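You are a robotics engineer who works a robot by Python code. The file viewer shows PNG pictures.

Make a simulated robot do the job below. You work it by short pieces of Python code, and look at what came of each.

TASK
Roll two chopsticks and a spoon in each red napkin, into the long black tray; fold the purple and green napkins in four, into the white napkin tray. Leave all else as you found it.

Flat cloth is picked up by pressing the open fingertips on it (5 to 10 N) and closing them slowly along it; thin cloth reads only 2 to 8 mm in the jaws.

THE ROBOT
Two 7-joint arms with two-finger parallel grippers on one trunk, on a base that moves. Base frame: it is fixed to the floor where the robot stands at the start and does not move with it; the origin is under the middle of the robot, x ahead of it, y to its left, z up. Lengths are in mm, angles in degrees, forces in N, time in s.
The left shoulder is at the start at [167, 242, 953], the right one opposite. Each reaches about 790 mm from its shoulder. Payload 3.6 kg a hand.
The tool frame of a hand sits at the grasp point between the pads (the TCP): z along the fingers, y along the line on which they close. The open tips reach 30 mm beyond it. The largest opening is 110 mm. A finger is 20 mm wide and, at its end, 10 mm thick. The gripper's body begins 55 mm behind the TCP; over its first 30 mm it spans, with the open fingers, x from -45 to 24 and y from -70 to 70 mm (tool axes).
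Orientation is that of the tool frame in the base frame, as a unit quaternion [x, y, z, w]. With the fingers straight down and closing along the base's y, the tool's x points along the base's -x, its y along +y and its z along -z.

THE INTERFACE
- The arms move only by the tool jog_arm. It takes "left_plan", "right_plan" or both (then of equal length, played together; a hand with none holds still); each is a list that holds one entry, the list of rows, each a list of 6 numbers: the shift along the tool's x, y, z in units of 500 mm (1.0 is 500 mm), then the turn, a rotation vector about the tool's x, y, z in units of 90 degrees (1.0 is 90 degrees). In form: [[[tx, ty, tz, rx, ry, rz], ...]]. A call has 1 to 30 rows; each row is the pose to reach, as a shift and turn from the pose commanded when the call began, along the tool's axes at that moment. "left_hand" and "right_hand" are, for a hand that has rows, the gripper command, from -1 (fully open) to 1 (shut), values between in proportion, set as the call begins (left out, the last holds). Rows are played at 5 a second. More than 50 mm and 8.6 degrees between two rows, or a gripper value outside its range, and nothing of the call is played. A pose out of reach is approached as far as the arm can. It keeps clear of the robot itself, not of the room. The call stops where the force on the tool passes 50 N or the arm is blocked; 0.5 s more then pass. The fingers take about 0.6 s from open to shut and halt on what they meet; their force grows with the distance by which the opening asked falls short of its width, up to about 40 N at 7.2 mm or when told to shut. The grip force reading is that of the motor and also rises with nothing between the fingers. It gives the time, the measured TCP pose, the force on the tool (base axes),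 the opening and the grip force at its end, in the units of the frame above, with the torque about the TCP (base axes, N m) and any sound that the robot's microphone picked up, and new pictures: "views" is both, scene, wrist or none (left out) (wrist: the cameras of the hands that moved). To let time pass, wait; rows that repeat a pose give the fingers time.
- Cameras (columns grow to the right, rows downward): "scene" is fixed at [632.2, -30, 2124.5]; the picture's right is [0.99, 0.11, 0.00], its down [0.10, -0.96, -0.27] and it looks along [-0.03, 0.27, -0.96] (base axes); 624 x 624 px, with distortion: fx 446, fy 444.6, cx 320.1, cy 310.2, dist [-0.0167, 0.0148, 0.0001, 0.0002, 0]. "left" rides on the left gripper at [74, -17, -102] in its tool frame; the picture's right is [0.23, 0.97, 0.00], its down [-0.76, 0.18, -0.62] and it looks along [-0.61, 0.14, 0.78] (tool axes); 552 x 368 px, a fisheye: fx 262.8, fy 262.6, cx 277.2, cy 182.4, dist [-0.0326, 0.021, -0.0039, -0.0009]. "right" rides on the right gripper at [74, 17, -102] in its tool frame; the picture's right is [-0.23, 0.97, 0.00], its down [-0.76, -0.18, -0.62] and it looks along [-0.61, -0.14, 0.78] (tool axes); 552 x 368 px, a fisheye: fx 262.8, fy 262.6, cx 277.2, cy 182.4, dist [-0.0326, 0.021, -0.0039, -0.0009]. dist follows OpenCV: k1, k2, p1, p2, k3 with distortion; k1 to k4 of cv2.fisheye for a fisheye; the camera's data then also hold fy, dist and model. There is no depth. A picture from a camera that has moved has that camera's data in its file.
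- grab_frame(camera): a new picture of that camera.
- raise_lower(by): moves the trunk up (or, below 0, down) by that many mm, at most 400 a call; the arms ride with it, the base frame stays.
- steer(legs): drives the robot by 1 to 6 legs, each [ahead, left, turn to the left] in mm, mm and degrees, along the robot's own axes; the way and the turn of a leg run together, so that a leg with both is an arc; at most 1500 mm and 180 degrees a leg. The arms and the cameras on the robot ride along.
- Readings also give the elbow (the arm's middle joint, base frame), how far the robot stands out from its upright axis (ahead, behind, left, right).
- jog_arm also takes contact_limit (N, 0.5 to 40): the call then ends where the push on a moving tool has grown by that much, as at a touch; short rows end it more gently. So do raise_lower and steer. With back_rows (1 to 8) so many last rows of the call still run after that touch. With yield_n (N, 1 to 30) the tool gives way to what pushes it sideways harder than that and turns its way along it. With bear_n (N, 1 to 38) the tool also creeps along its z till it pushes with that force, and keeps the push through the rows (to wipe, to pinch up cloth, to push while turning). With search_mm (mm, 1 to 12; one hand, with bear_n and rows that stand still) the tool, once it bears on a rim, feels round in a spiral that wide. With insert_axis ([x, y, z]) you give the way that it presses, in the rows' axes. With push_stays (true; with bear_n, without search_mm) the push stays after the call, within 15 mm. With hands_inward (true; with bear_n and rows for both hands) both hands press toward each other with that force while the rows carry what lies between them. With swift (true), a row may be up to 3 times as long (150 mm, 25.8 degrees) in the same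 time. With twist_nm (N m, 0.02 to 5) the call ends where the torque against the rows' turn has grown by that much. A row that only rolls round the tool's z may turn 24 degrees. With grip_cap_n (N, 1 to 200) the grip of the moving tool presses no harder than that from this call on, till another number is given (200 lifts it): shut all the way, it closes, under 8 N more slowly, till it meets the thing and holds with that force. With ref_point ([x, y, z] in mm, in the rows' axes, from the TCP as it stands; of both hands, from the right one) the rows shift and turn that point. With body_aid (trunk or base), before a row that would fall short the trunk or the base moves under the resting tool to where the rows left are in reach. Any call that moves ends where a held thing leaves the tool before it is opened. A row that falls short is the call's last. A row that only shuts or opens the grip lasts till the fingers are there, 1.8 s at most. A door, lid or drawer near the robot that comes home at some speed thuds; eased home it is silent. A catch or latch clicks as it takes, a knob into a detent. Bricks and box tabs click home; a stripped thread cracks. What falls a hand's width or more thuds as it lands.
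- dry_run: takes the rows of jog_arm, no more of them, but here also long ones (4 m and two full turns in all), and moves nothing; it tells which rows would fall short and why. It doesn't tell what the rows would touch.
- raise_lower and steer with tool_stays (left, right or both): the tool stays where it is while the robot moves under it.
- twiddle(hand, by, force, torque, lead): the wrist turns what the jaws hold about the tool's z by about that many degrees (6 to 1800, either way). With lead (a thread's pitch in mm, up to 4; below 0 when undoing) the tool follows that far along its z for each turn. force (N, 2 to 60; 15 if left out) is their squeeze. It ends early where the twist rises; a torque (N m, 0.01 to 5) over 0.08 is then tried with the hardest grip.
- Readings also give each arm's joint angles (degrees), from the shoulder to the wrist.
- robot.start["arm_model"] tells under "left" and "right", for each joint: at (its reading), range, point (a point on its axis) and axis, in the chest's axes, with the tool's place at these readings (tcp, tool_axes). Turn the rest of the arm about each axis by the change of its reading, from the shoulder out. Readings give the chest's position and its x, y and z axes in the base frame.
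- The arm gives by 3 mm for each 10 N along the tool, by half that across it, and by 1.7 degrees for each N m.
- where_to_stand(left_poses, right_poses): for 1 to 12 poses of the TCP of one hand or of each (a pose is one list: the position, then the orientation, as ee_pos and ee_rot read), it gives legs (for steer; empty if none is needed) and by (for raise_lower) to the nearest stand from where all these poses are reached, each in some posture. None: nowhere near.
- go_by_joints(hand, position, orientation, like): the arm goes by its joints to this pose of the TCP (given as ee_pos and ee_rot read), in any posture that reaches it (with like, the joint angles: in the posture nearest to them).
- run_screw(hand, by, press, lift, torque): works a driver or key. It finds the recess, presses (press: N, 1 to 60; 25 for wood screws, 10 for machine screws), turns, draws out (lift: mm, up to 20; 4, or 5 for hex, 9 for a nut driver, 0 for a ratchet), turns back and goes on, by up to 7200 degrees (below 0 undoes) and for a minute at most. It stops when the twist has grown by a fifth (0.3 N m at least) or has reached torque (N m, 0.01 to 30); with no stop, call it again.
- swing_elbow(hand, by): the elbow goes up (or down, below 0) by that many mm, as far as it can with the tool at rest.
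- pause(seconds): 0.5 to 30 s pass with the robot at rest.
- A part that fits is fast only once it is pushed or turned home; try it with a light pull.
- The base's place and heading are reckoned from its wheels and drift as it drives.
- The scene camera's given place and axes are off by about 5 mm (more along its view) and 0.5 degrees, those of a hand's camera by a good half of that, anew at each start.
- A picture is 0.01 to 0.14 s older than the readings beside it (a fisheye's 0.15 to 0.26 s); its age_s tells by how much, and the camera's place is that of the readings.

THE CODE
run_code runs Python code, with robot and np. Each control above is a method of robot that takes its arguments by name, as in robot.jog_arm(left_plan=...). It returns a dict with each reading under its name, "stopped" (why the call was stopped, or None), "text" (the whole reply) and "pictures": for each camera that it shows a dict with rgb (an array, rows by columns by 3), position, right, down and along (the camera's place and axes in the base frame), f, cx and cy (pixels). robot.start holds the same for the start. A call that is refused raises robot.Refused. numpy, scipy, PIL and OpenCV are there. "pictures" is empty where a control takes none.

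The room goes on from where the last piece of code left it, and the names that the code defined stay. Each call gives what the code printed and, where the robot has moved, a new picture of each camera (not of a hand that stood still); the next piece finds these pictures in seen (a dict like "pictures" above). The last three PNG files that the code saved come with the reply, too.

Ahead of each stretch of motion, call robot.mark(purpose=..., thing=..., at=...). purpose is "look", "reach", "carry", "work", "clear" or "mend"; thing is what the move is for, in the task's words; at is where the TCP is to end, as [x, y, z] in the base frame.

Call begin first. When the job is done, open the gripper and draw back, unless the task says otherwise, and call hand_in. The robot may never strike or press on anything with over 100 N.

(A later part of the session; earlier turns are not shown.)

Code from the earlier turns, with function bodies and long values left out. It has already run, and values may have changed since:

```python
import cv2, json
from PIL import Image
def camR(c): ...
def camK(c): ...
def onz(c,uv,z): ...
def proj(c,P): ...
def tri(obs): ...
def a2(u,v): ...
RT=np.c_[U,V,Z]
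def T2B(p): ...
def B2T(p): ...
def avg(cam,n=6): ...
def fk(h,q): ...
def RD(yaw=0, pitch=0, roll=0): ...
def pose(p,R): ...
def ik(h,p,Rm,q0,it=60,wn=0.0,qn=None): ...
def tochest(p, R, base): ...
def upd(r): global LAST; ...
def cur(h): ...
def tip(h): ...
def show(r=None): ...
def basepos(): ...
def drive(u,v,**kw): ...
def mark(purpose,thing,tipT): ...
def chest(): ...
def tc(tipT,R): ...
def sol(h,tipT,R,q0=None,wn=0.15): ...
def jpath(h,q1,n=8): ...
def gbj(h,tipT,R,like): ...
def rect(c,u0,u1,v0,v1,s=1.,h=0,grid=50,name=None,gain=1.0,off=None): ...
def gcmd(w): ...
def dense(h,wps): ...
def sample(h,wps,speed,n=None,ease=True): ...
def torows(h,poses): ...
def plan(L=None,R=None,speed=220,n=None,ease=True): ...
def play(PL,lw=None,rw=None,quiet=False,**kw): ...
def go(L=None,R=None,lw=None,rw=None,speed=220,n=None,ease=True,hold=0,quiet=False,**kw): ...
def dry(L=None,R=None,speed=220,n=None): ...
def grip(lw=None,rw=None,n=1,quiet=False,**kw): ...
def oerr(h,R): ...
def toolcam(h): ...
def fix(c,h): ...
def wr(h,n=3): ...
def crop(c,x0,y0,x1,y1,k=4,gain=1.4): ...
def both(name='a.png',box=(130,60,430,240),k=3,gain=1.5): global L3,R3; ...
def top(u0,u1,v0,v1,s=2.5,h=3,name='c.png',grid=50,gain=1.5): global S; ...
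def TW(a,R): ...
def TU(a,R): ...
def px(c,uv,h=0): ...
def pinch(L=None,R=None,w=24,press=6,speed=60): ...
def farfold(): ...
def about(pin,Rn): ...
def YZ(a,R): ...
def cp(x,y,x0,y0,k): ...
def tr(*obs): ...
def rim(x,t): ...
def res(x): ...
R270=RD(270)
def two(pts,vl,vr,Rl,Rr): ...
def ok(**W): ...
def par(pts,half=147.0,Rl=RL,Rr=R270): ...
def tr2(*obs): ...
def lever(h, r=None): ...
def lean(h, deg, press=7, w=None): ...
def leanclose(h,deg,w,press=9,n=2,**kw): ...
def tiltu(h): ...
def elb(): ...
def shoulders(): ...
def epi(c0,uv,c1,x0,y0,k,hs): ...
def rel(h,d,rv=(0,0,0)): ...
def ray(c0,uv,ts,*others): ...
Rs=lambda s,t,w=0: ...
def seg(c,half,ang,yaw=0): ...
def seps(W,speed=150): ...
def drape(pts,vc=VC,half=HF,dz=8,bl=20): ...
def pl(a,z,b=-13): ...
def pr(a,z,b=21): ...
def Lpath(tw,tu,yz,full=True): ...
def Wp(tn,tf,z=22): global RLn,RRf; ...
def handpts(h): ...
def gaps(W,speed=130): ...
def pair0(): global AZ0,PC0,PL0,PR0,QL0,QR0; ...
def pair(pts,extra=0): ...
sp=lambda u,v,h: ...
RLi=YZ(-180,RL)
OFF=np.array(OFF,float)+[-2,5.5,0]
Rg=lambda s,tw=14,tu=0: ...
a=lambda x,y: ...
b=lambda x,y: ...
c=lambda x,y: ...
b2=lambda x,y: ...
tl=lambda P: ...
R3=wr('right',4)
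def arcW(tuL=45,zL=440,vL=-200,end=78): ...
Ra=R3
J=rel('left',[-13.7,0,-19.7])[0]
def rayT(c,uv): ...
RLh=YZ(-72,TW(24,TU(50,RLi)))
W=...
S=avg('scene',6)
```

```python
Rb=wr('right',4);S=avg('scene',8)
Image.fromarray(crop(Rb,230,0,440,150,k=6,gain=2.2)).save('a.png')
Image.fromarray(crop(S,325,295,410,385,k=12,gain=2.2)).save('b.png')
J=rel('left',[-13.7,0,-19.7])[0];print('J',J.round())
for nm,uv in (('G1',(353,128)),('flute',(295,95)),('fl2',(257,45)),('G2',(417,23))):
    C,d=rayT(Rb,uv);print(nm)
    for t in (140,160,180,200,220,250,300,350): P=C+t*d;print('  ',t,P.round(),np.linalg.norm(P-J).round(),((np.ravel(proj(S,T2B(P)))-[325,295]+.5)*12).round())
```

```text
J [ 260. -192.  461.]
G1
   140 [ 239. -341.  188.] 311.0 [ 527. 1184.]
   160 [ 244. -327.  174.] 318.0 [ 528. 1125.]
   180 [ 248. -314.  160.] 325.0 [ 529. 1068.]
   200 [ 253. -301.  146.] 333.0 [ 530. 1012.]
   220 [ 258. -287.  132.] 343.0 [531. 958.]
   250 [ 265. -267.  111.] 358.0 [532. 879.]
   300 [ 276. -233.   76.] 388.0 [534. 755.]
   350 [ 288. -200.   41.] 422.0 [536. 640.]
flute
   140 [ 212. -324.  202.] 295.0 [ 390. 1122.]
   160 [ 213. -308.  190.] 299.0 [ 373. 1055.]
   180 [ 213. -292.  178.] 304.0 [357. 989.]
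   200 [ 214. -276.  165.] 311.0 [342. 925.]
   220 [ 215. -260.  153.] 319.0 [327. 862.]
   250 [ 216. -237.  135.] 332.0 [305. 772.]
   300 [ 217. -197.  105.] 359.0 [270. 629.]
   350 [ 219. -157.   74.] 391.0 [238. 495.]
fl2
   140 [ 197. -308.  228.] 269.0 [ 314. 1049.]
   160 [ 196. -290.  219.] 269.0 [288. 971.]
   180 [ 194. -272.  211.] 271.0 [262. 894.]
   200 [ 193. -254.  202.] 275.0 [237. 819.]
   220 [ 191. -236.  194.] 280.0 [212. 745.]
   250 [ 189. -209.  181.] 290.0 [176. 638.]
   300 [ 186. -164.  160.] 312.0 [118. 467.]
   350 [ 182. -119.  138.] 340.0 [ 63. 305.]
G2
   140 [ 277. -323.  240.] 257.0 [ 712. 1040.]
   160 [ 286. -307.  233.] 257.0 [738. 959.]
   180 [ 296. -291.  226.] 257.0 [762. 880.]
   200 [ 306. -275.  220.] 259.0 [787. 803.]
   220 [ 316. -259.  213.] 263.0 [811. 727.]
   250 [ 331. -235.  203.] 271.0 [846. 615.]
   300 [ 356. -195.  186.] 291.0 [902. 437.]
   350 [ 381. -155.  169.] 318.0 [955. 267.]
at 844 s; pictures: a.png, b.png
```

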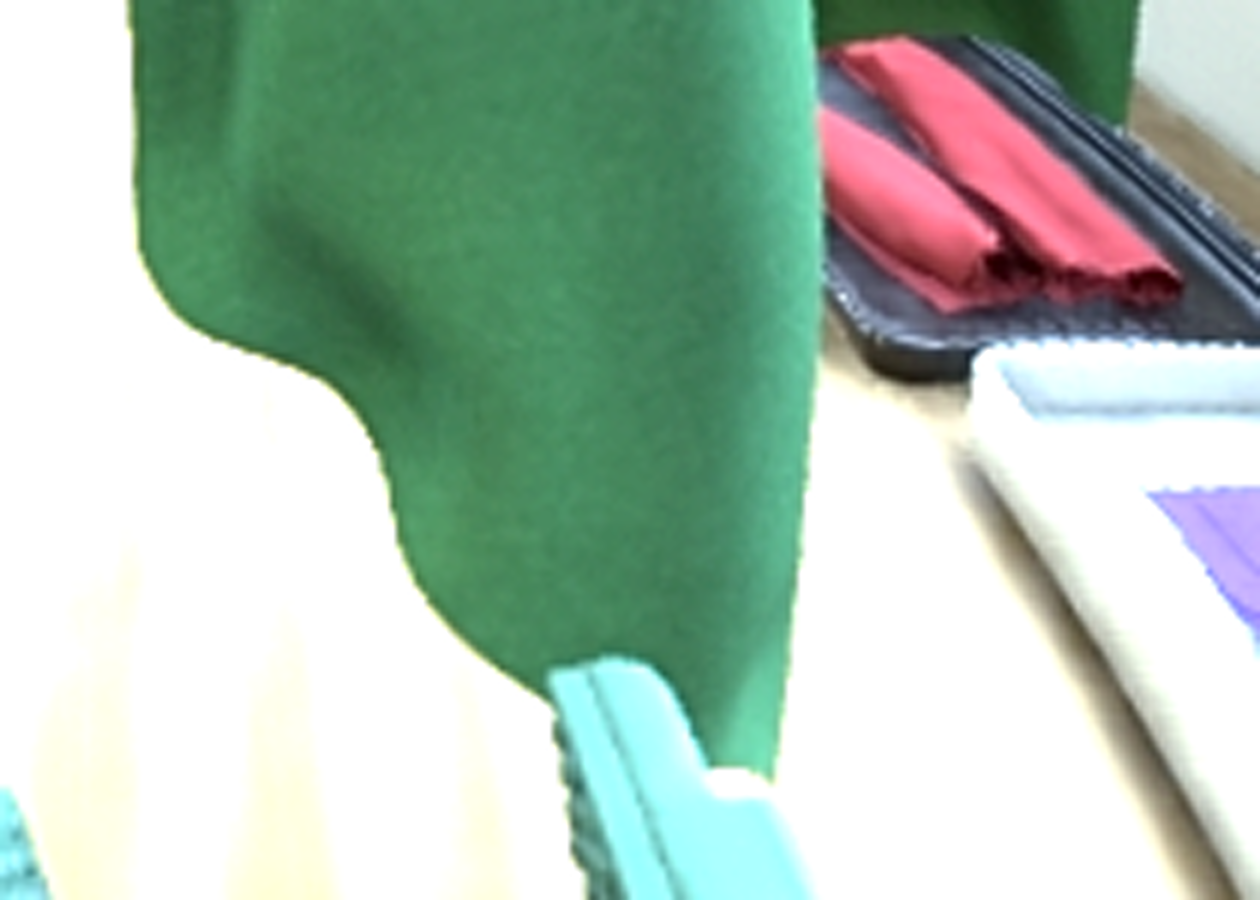

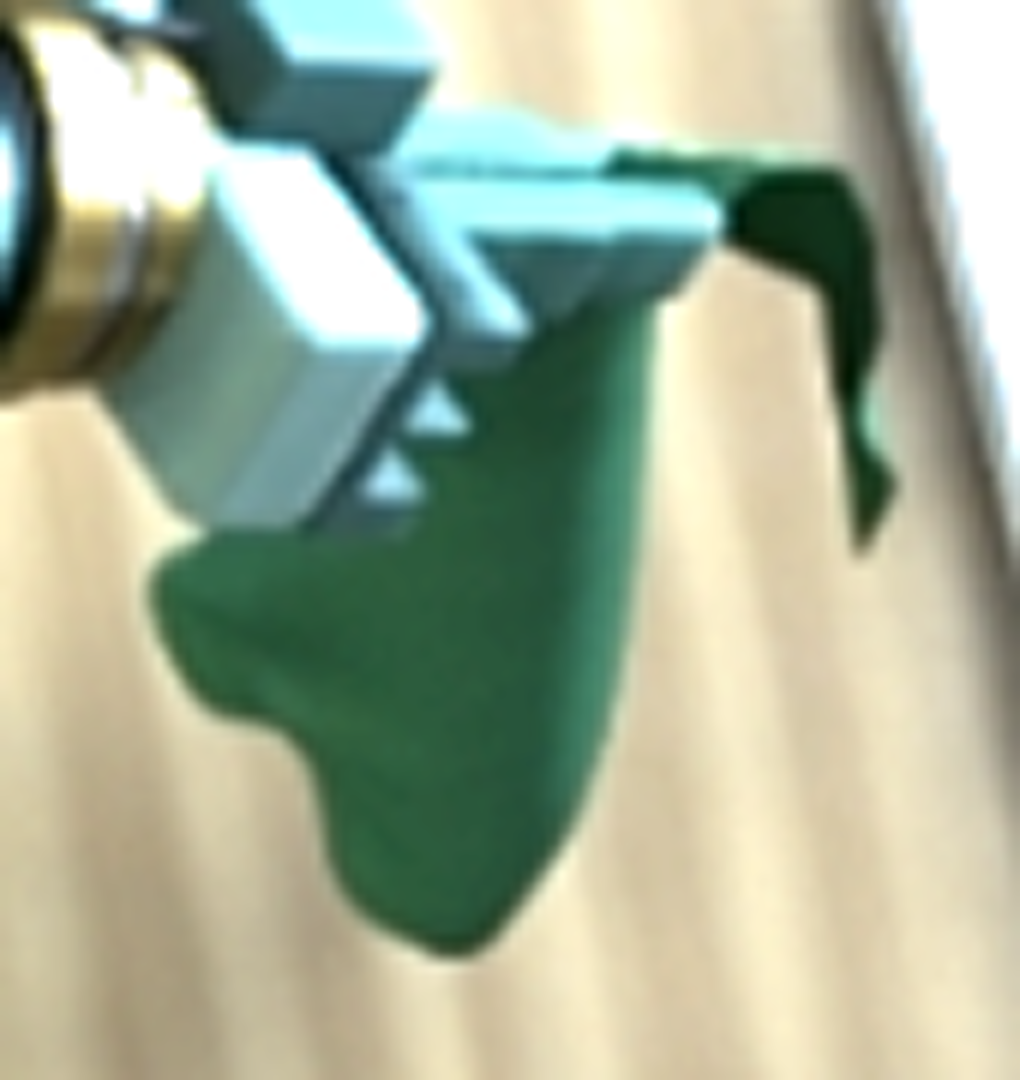

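```python
print(tr2((Ra,(205,67)),(S,(313.7,331.2))))
C,d=rayT(Ra,(205,67))
for t in (200,220,240,260,280): P=C+t*d;print(t,P.round(),np.linalg.norm(P-[189,-207,464]).round(),((np.ravel(proj(S,T2B(P)))-[290,280]+.5)*6).round())
import io,contextlib
def okq(**W):
    with contextlib.redirect_stdout(io.StringIO()): return ok(**W)
for yz in (30,50,70):
  for tu in (20,35,50):
    for P in ([200,-100,430],[170,-150,430]):
      RLh=YZ(yz,TW(24,TU(tu,RLi)))
      a=np.radians(yz);o=np.array([-62*np.cos(a)+7*np.sin(a),-62*np.sin(a)-7*np.cos(a),-262])
      G=np.array(P)+o;pre=G-70*np.array([np.cos(a),np.sin(a),0])
      Lw=[((np.array(P)+[270,-200,442])/2,YZ((yz-72)/2,TW(24,TU((tu+50)/2,RLi)))),(P,RLh)]
      Rw=[(pre,YZ(yz-90,TU(70,R270))),(G,YZ(yz-90,TU(70,R270)))]
      print(yz,tu,P,G.round(),okq(L=Lw),okq(R=Rw))
```

```text
(array([ 124.9, -147.8,  147.3]), [7.5, 7.5])
200 [ 150. -250.  199.] 271.0 [230. 508.]
220 [ 145. -233.  190.] 279.0 [210. 475.]
240 [ 139. -216.  181.] 287.0 [190. 444.]
260 [ 134. -199.  172.] 297.0 [171. 413.]
280 [ 128. -182.  163.] 308.0 [152. 382.]
30 20 [200, -100, 430] [ 150. -137.  168.] True False
30 20 [170, -150, 430] [ 120. -187.  168.] True False
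30 35 [200, -100, 430] [ 150. -137.  168.] True False
30 35 [170, -150, 430] [ 120. -187.  168.] True False
30 50 [200, -100, 430] [ 150. -137.  168.] True False
30 50 [170, -150, 430] [ 120. -187.  168.] True False
50 20 [200, -100, 430] [ 166. -152.  168.] True True
50 20 [170, -150, 430] [ 136. -202.  168.] True False
50 35 [200, -100, 430] [ 166. -152.  168.] True True
50 35 [170, -150, 430] [ 136. -202.  168.] True False
50 50 [200, -100, 430] [ 166. -152.  168.] False True
50 50 [170, -150, 430] [ 136. -202.  168.] False False
70 20 [200, -100, 430] [ 185. -161.  168.] True True
70 20 [170, -150, 430] [ 155. -211.  168.] True True
70 35 [200, -100, 430] [ 185. -161.  168.] False True
70 35 [170, -150, 430] [ 155. -211.  168.] False True
70 50 [200, -100, 430] [ 185. -161.  168.] False True
70 50 [170, -150, 430] [ 155. -211.  168.] False True
at 846 s; pictures: scene
```

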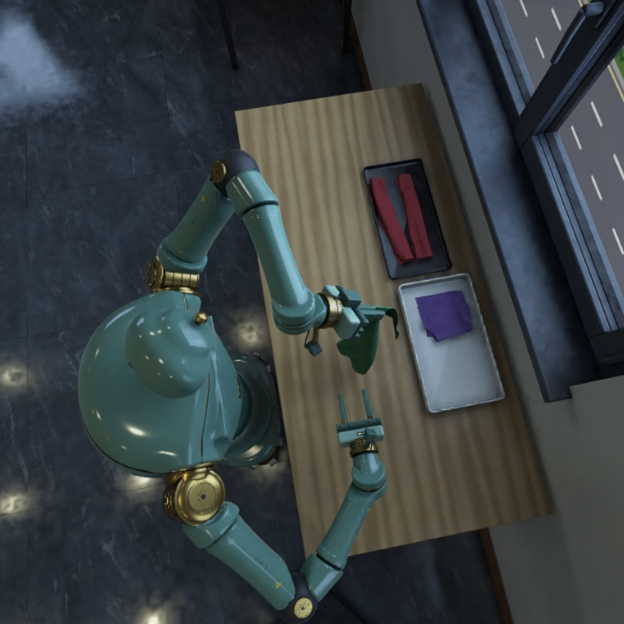

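```python
yz=55;P=np.array([205,-105,430.]);RLh=YZ(yz,TW(24,TU(33,RLi)))
a=np.radians(yz);G=P+[-62*np.cos(a)+7*np.sin(a),-62*np.sin(a)-7*np.cos(a),-262];pre=G-85*np.array([np.cos(a),np.sin(a),0])
W=dict(L=[([245,-150,438],YZ(-9,TW(24,TU(42,RLi)))),(P,RLh)],R=[([170,-295,175],YZ(-15,TU(71,R270))),(pre,YZ(yz-90,TU(70,R270)))])
print(pre,ok(**W),gaps(W))
if okq(**W):
    mark('mend','green napkin',pre)
    r=go(**W,speed=150,n=18,hold=2)
    robot.pause(seconds=1.0)
    Ra=wr('right',4);S=avg('scene',8);Sa=S
    Image.fromarray(crop(Ra,130,0,430,200,k=4,gain=1.8)).save('a.png')
    Image.fromarray(crop(S,280,260,400,400,k=8,gain=1.8)).save('b.png')
```

```text
17 every row is in reach
[ 126.4 -229.4  168. ] True [194, 182, 172, 167, 159, 156, 157, 160, 167, 178, 188, 187, 188, 189, 193, 199, 202]
t 851.4 stopped: None
  left tip [ 205.1 -103.8  431.4] w 2.2 gf 8.9 F [ 0.1  0.3 -0.6] q [ 154   -8 -143   64 -107  160  -65]
  right tip [ 125.6 -230.   168.9] w 50.2 gf 0.1 F [0.2 0.3 0.3] q [  84   41 -110  143    3  -60  -81]
at 853 s; pictures: scene, right, left, a.png, b.png
```

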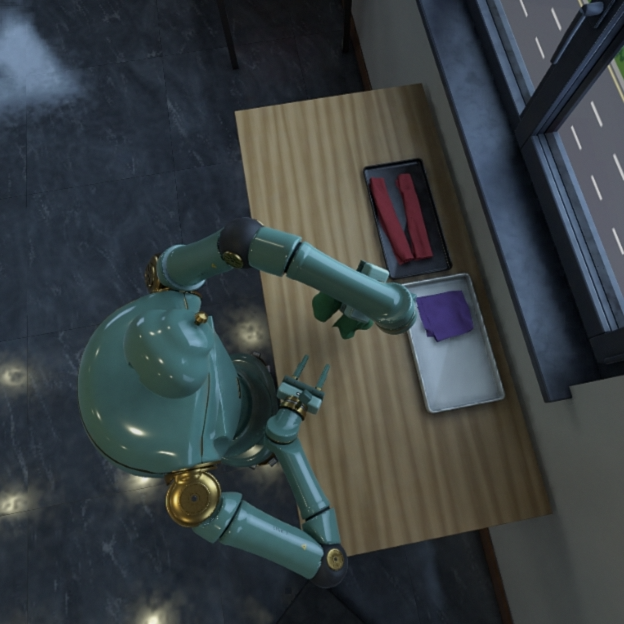

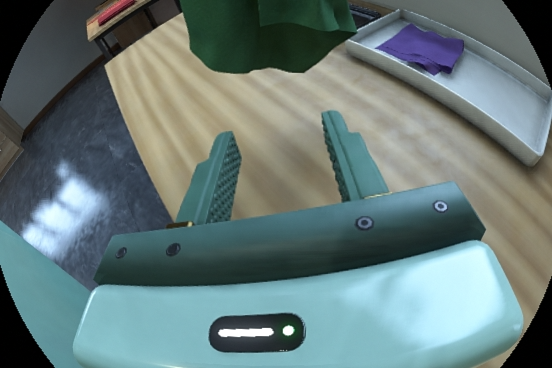

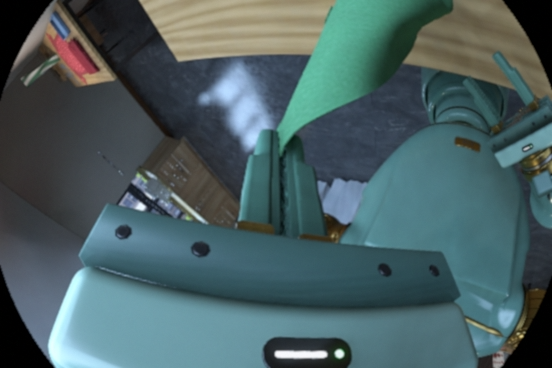

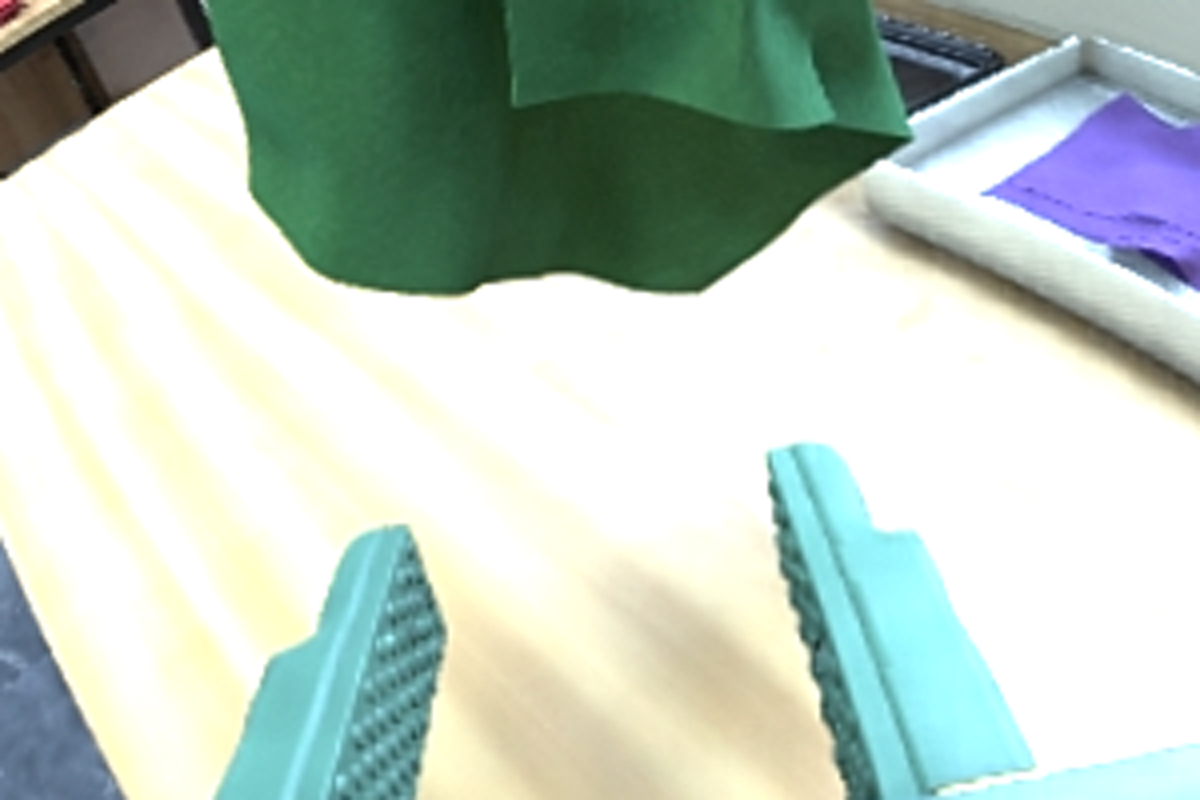

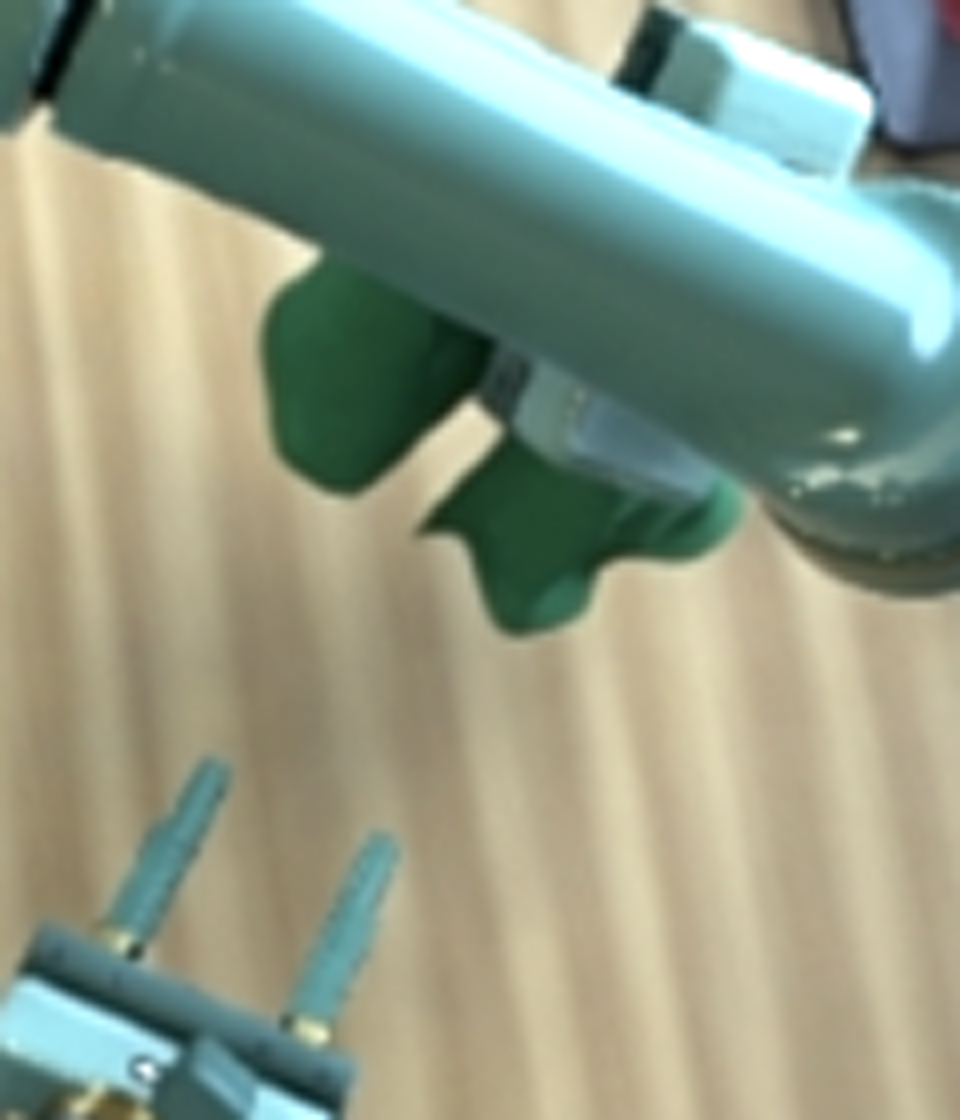

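```python
J=rel('left',[-13.7,0,-19.7])[0];print('J',J.round())
# scene offset from the right fingertips
for s,pt in ((1,(215,762)),(-1,(385,835))):
    for y in (30,-30):
        P=rel('right',[0,y,0])[0];print(P.round(),((np.ravel(proj(S,T2B(P)))-[280,260]+.5)*8).round())
    break
G1,e=tr2((Ra,cp(513,106,130,0,4)),(S,cp(418,535,280,260,8)));print(G1,e,np.linalg.norm(G1-J))
F1,e=tr2((Ra,cp(800,128,130,0,4)),(S,cp(560,625,280,260,8)));print(F1,e,np.linalg.norm(F1-J))
La=wr('left',4)
im=crop(La,200,0,552,200,k=3,gain=1.5)
for f in np.linspace(0,1,11):
    q=(np.ravel(proj(La,T2B(J+(G1-J)*f-OFF)))-[200,0]+.5)*3;print(round(f,1),q.round(),end='; ')
    cv2.circle(im,(int(q[0]),int(q[1])),4,(255,0,0),-1)
Image.fromarray(im).save('a.png')
```

```text
J [ 199. -111.  453.]
[ 150. -247.  169.] [383. 844.]
[ 101. -213.  169.] [218. 770.]
[ 178.9 -151.7  196.4] [1.2, 1.2] 260.8201820059747
[ 221. -187.  181.] [1.0, 1.0] 283.4499317168825
0.0 [204. 564.]; 0.1 [293. 472.]; 0.2 [369. 392.]; 0.3 [433. 326.]; 0.4 [486. 271.]; 0.5 [530. 225.]; 0.6 [566. 188.]; 0.7 [597. 156.]; 0.8 [623. 130.]; 0.9 [645. 107.]; 1.0 [663.  87.];
at 855 s; pictures: a.png
```

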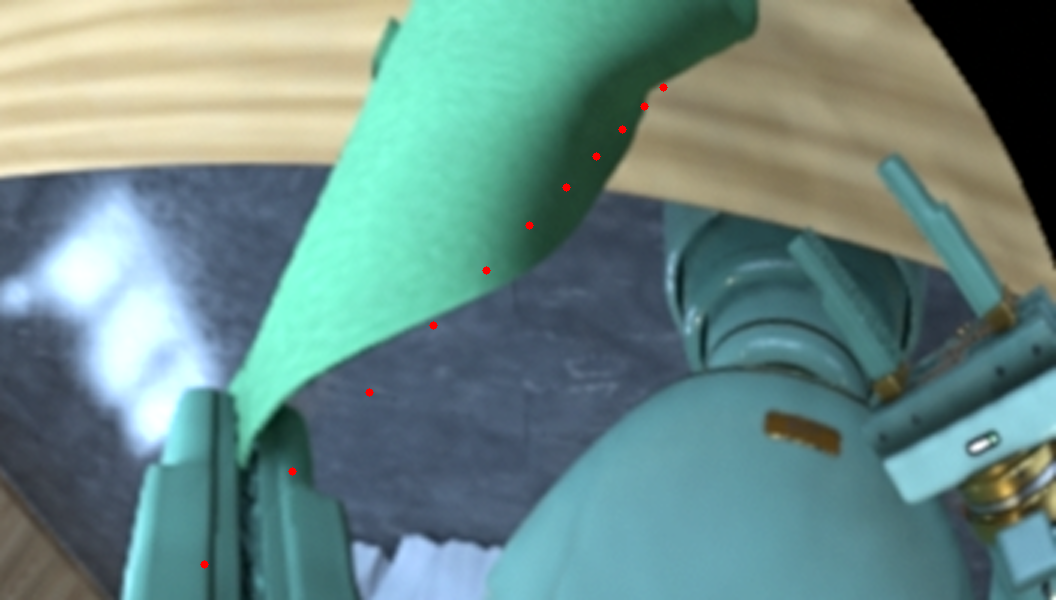

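```python
W=dict(R=[([142,-225,295],YZ(-28,TU(74,R270)))])
print(ok(**W))
mark('mend','green napkin',[142,-225,295])
r=go(**W,speed=170,rw=40,hold=1)
Rb=wr('right',4);S=avg('scene',8)
Image.fromarray(crop(Rb,130,0,430,230,k=4,gain=1.8)).save('a.png')
```

```text
4 right hand would fall short: row 1, 2, 3, 4 (row 1: joint 4 at its end (1 is at the shoulder); short by 10.0 mm and 0.0 degrees; the last pose is in reach with the trunk moved by 50.0 mm; with body_aid the robot looks for a place from which the rows are in reach)
False
t 855.7 stopped: None
  left tip [ 205.3 -103.7  431.3] w 2.2 gf 8.4 F [ 0.1 -1.1 -0.2] q [ 154   -8 -143   64 -107  160  -65]
  right tip [ 130.3 -230.4  182.4] w 41.3 gf 0.1 F [ 0.7 -0.2 -0.3] q [  87   42 -109  144    6  -58  -81]
at 856 s; pictures: scene, right, a.png
```

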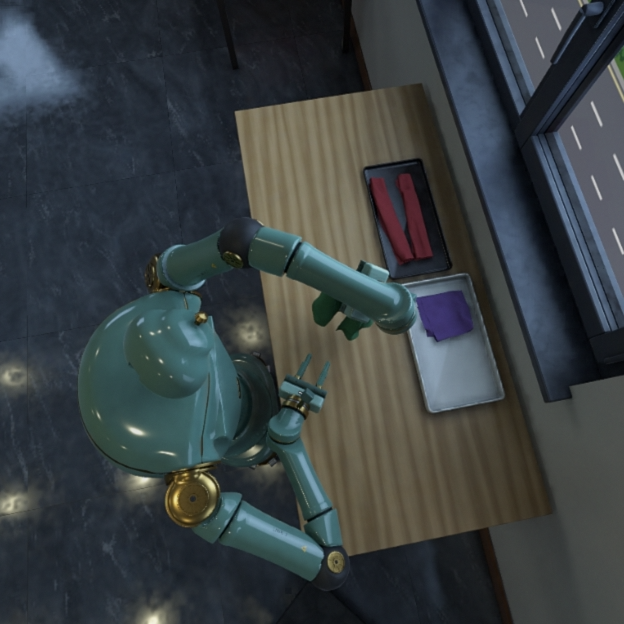

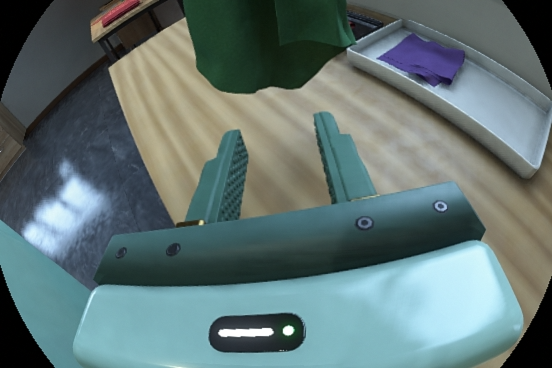

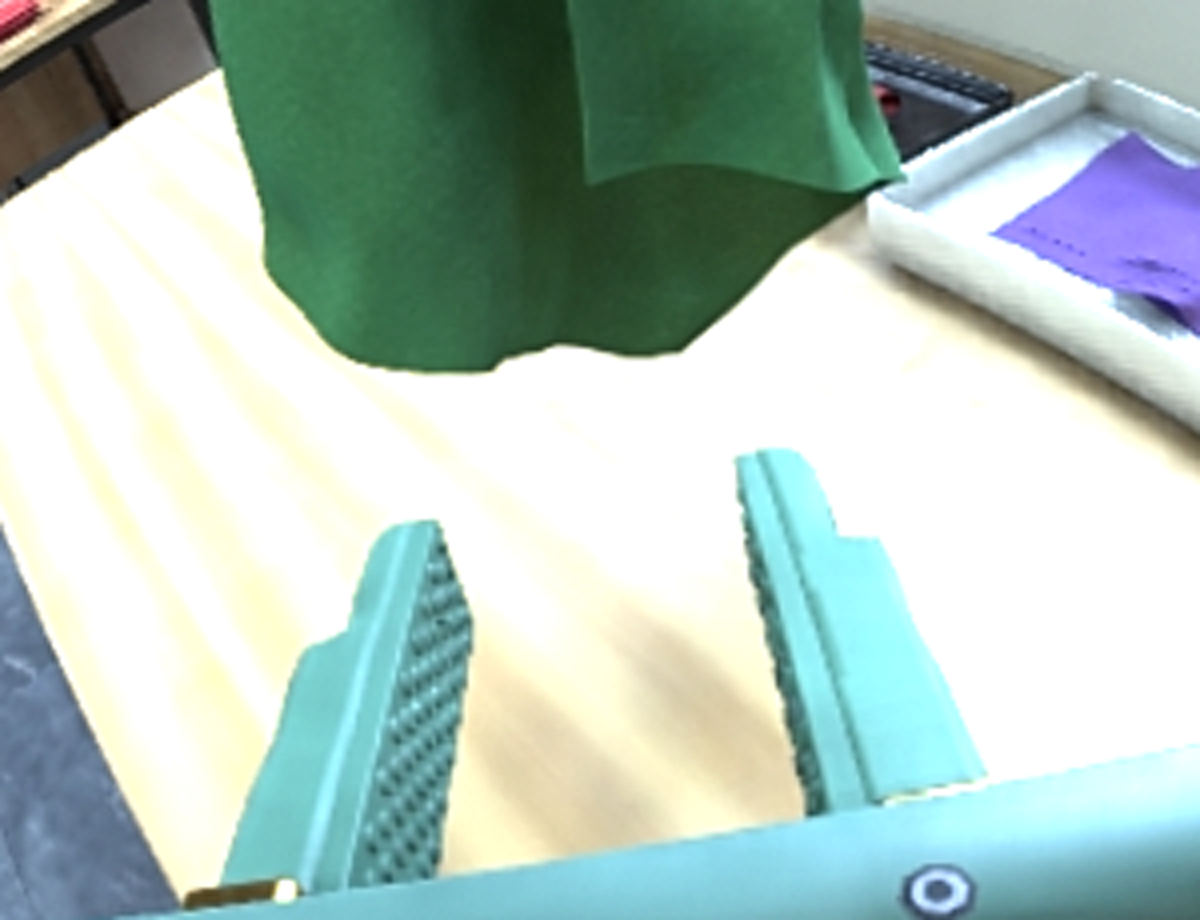

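```python
Rb=wr('right',4);La=wr('left',4);S=avg('scene',8)
Image.fromarray(np.hstack([crop(La,260,0,480,170,k=4,gain=1.3),crop(Rb,230,0,400,170,k=4,gain=2.2)])).save('a.png')
im=crop(S,300,280,390,350,k=12,gain=2.0)
for P in (J,tip('left'),G1):
    q=(np.ravel(proj(S,T2B(P)))-[300,280]+.5)*12;cv2.circle(im,(int(q[0]),int(q[1])),6,(255,0,0),-1)
Image.fromarray(im).save('b.png')
print(B2T(La['position'])+OFF,B2T(Rb['position'])+OFF,B2T(S['position']))
```

```text
[ 310.5 -193.1  499.2] [  84.9 -323.6  297.3] [  97.8 -425.2 1344.5]
at 858 s; pictures: a.png, b.png
```

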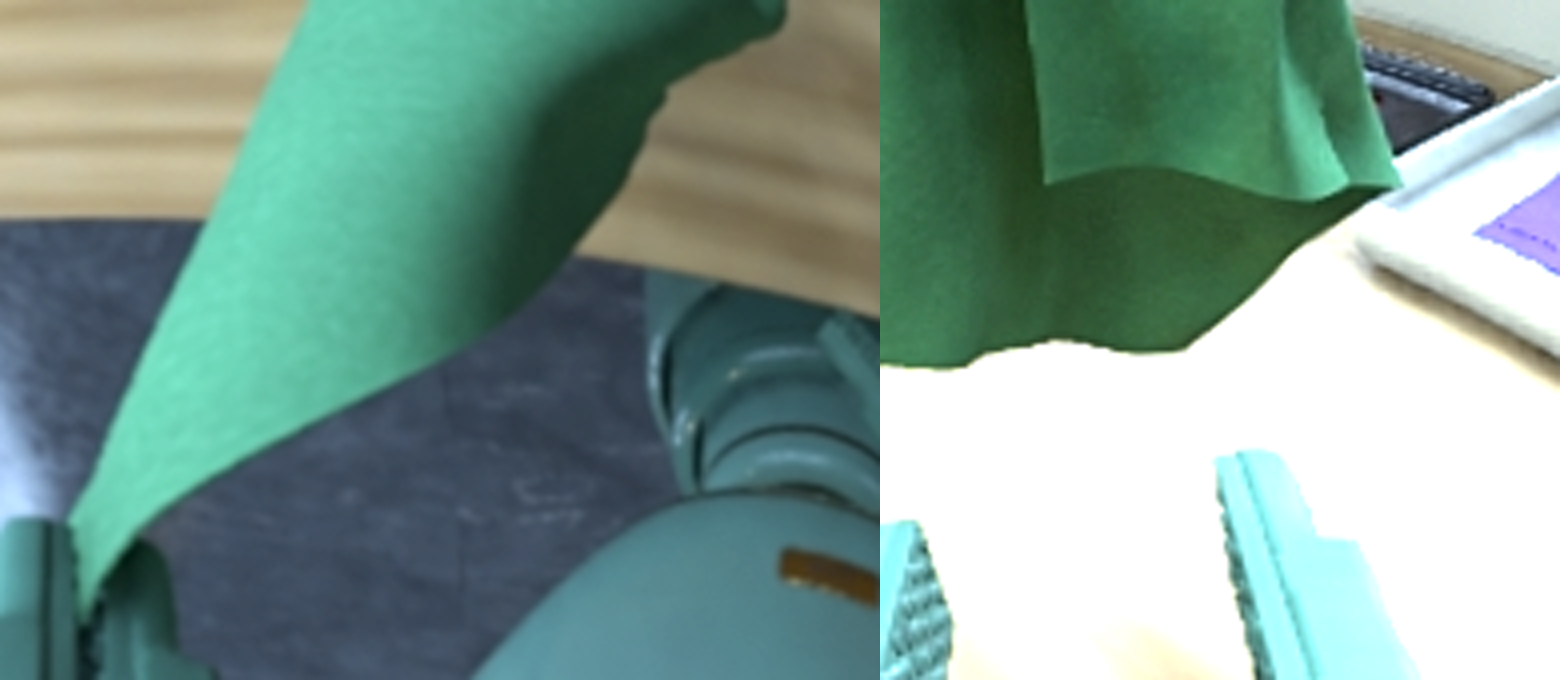

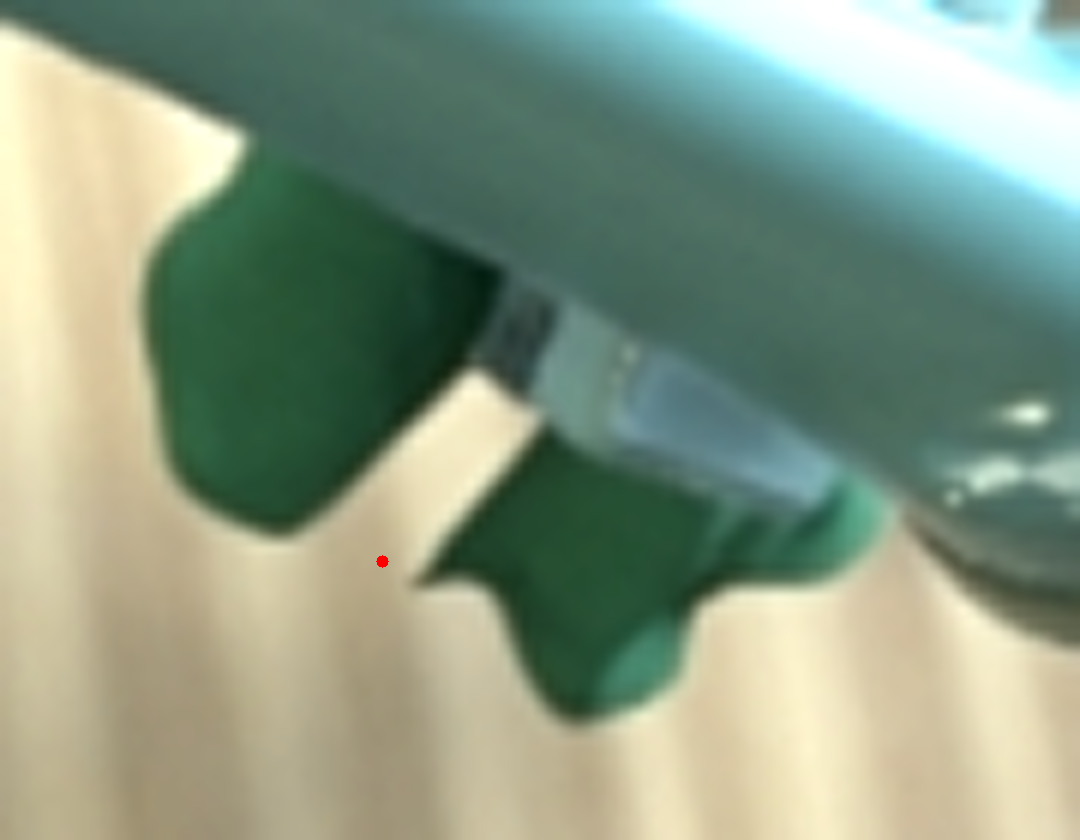

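```python
RRe=YZ(-15,TU(80,R270))
W=dict(R=[([172,-232,300],RRe)])
Wt=dict(L=[(tip('left'),cur('left')[1])]*2,R=[([172,-232,310],RRe),([195,-130,330],RRe)])
print(gaps(Wt))
if ok(**W):
    mark('mend','green napkin',[172,-232,300])
    r=go(**W,speed=170,hold=2)
    Rc=wr('right',4);La=wr('left',4)
    Image.fromarray(crop(Rc,130,0,430,230,k=4,gain=1.8)).save('a.png')
```

```text
[184, 168, 155, 143, 131, 122, 99, 75, 53, 34, 25]
4 every row is in reach
t 860.3 stopped: None
  left tip [ 205.3 -103.9  431.3] w 2.2 gf 8.6 F [0.5 0.3 0.1] q [ 154   -8 -143   64 -107  160  -65]
  right tip [ 171.  -231.5  303.8] w 41.1 gf 0.1 F [-0.4  0.2  0. ] q [ 106   51 -104  132    2   -7  -91]
at 860 s; pictures: scene, right, a.png
```

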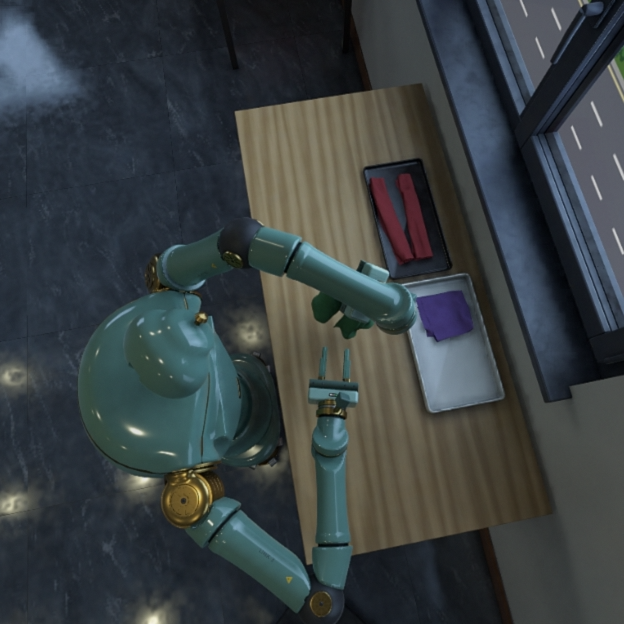

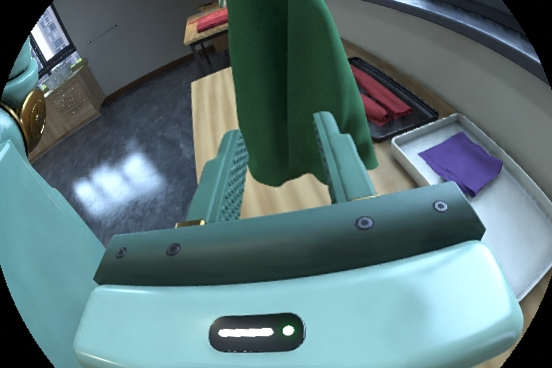

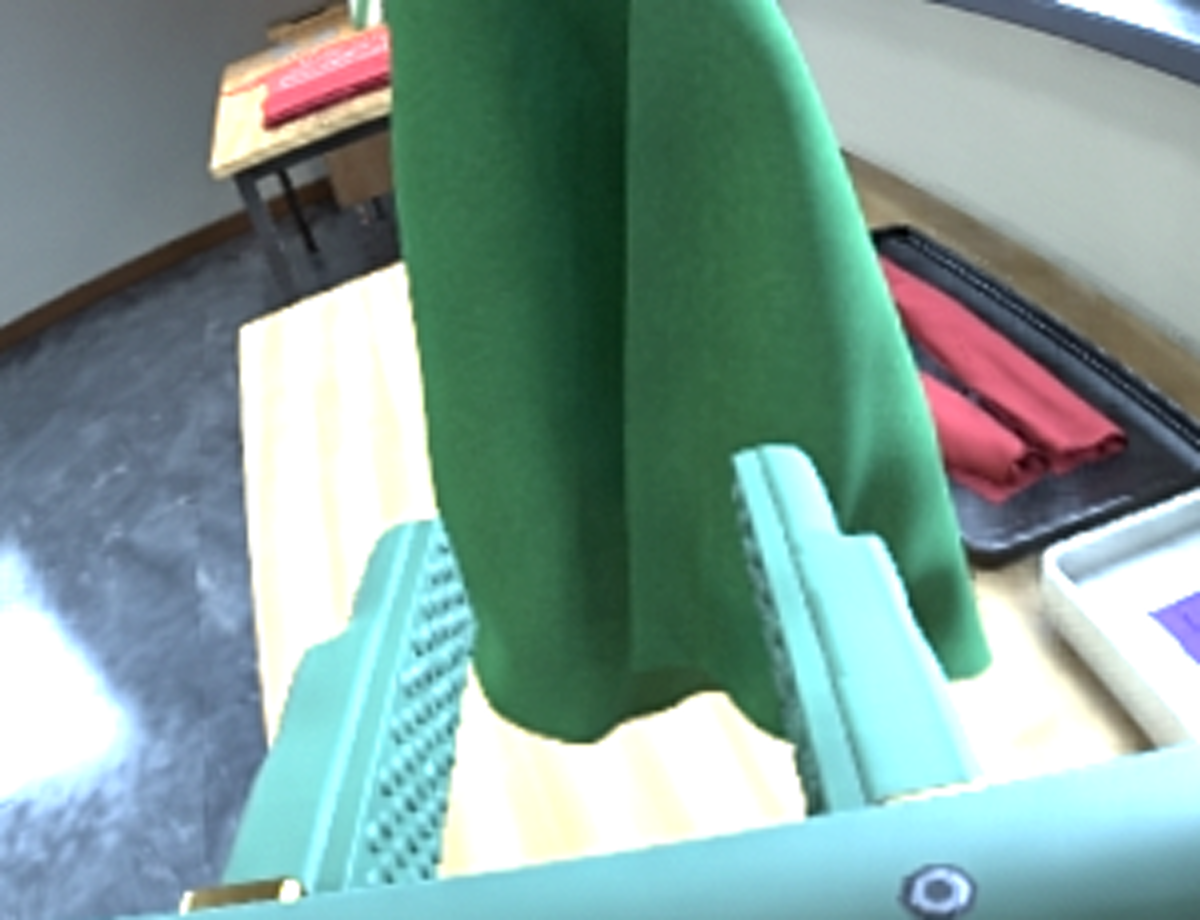

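```python
RLh=YZ(100,TW(-15,TU(0,RLi)))
W=dict(L=[([200,-110,435],RLh)],R=[([168,-262,205],YZ(-15,TU(72,R270)))])
print(gaps(W))
if ok(**W):
    mark('mend','green napkin',[200,-110,435])
    r=go(**W,speed=150,n=9,hold=2)
    robot.pause(seconds=1.2)
    Ra=wr('right',4);S=avg('scene',8);Sa=S
    Image.fromarray(crop(Ra,130,0,430,200,k=4,gain=1.8)).save('a.png')
    Image.fromarray(crop(S,280,260,400,400,k=8,gain=1.8)).save('b.png')
```

```text
[133, 149, 164, 181, 198, 215, 230, 245, 261, 268]
10 every row is in reach
t 863.9 stopped: None
  left tip [ 199.9 -109.9  435.3] w 2.2 gf 8.7 F [-0.6 -0.6 -0.3] q [ 132   38  -84   92 -100  124   30]
  right tip [ 169.  -263.6  202.9] w 41.1 gf 0.0 F [-0.7 -0.8  0.2] q [  99   53 -112  129   -6   -4  -96]
at 865 s; pictures: scene, right, left, a.png, b.png
```

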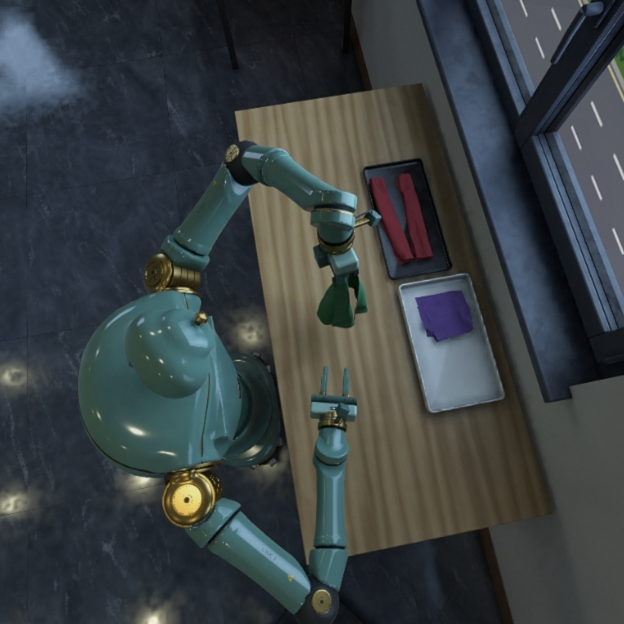

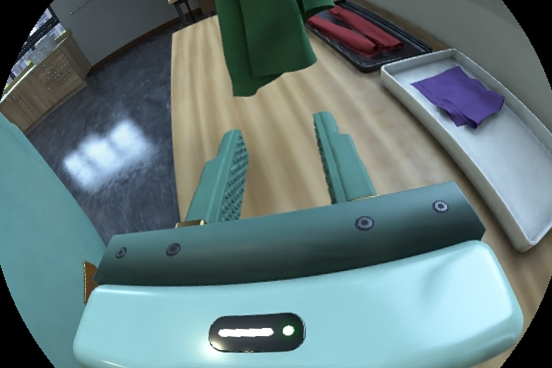

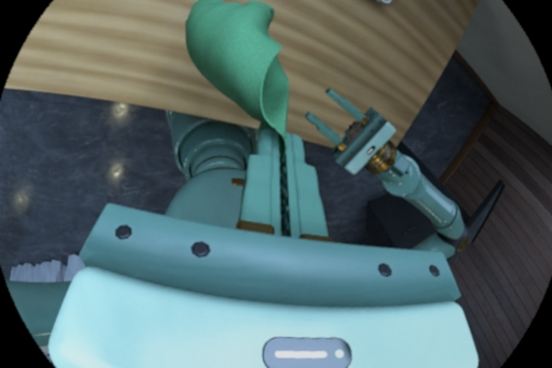

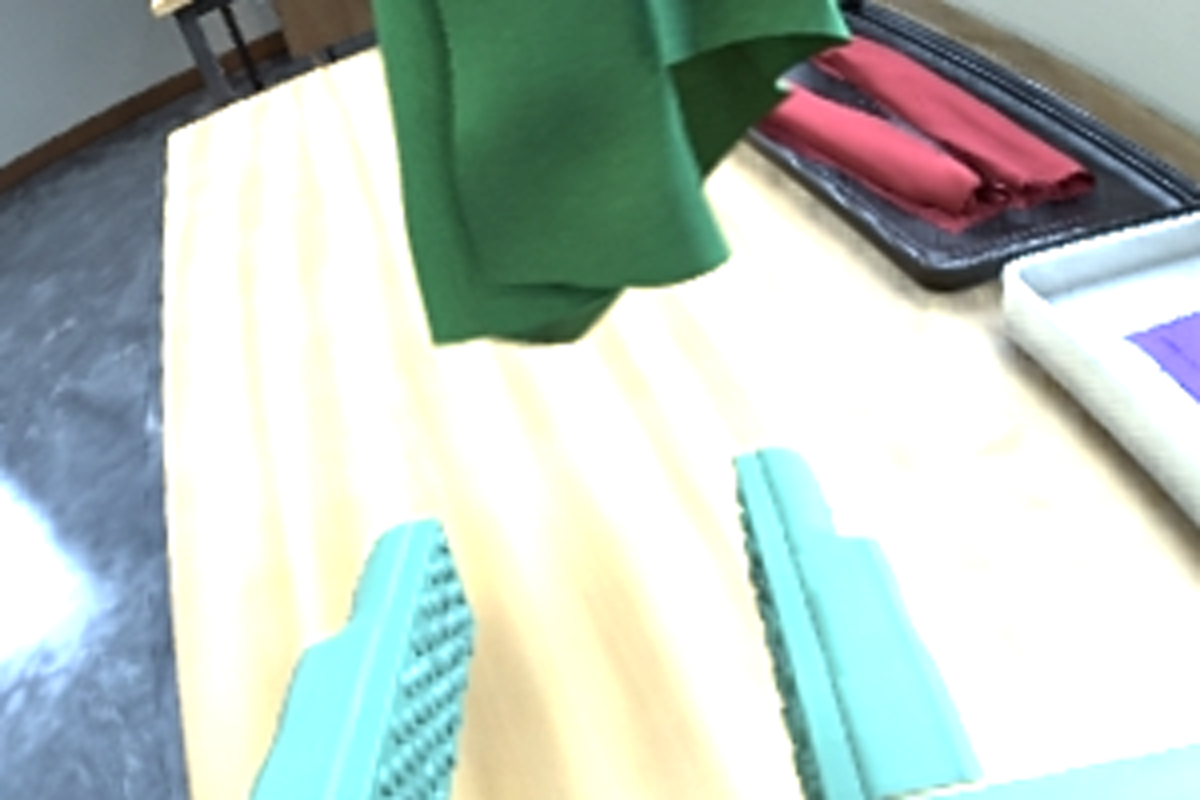

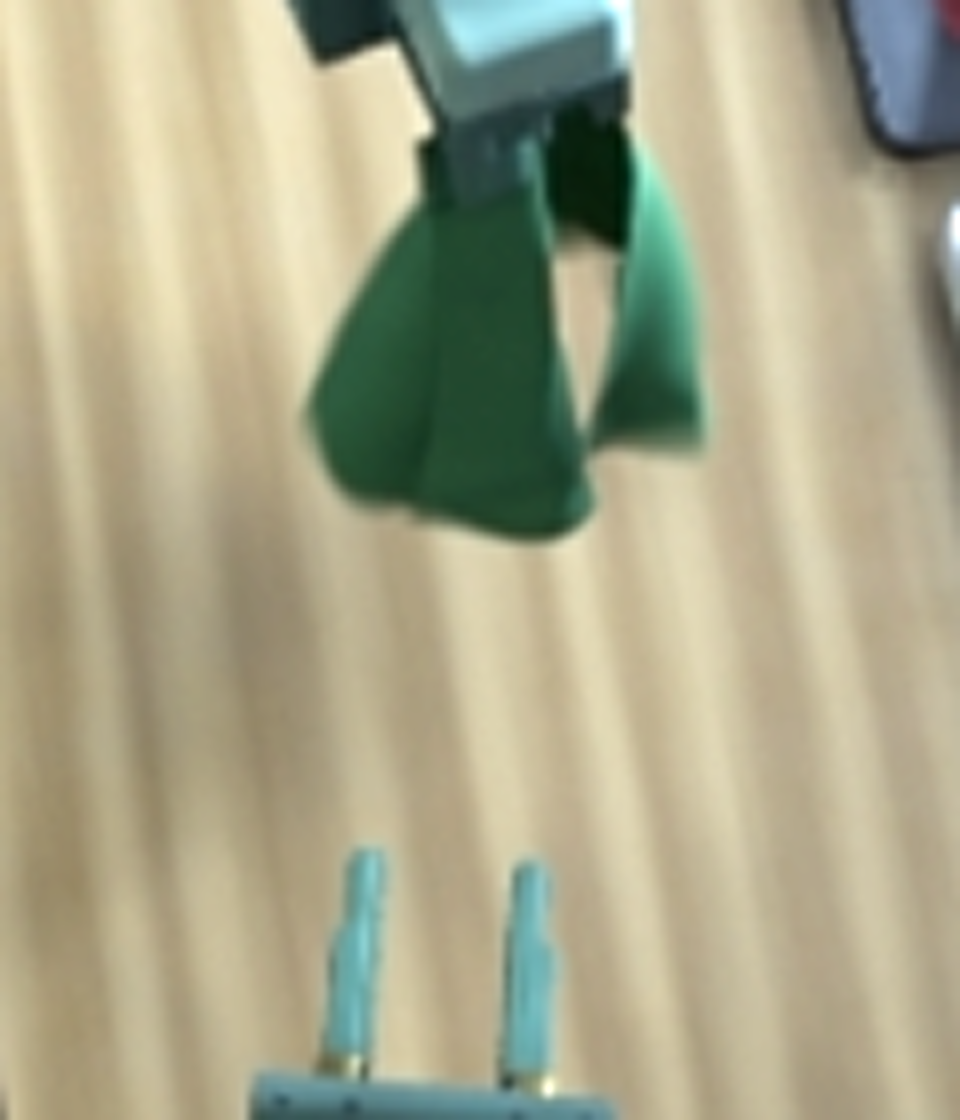

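```python
RLh=YZ(125,TW(-62,TU(25,RLi)))
print((RT.T@RLh.as_matrix()).round(2))
W=dict(L=[([200,-100,440],RLh)])
if ok(**W):
    mark('mend','green napkin',[200,-100,440])
    r=go(**W,speed=150,hold=2)
    robot.pause(seconds=1.2)
    Ra=wr('right',4);S=avg('scene',8);Sa=S
    Image.fromarray(crop(Ra,130,0,430,200,k=4,gain=1.8)).save('a.png')
    Image.fromarray(crop(S,280,260,400,400,k=8,gain=1.8)).save('b.png')
```

```text
[[ 1.   0.3  0.1]
 [ 0.2 -0.4 -0.9]
 [-0.2  0.9 -0.4]]
8 every row is in reach
t 869.6 stopped: None
  left tip [ 198.7 -100.7  440.1] w 2.2 gf 8.4 F [ 0.  -0.5 -0.5] q [ 96  63 -54 108 -68  78  47]
  right tip [ 169.  -263.6  203. ] w 41.1 gf 0.0 F [-0.4  0.4 -0.1] q [  99   53 -112  129   -6   -4  -96]
at 871 s; pictures: scene, left, a.png, b.png
```

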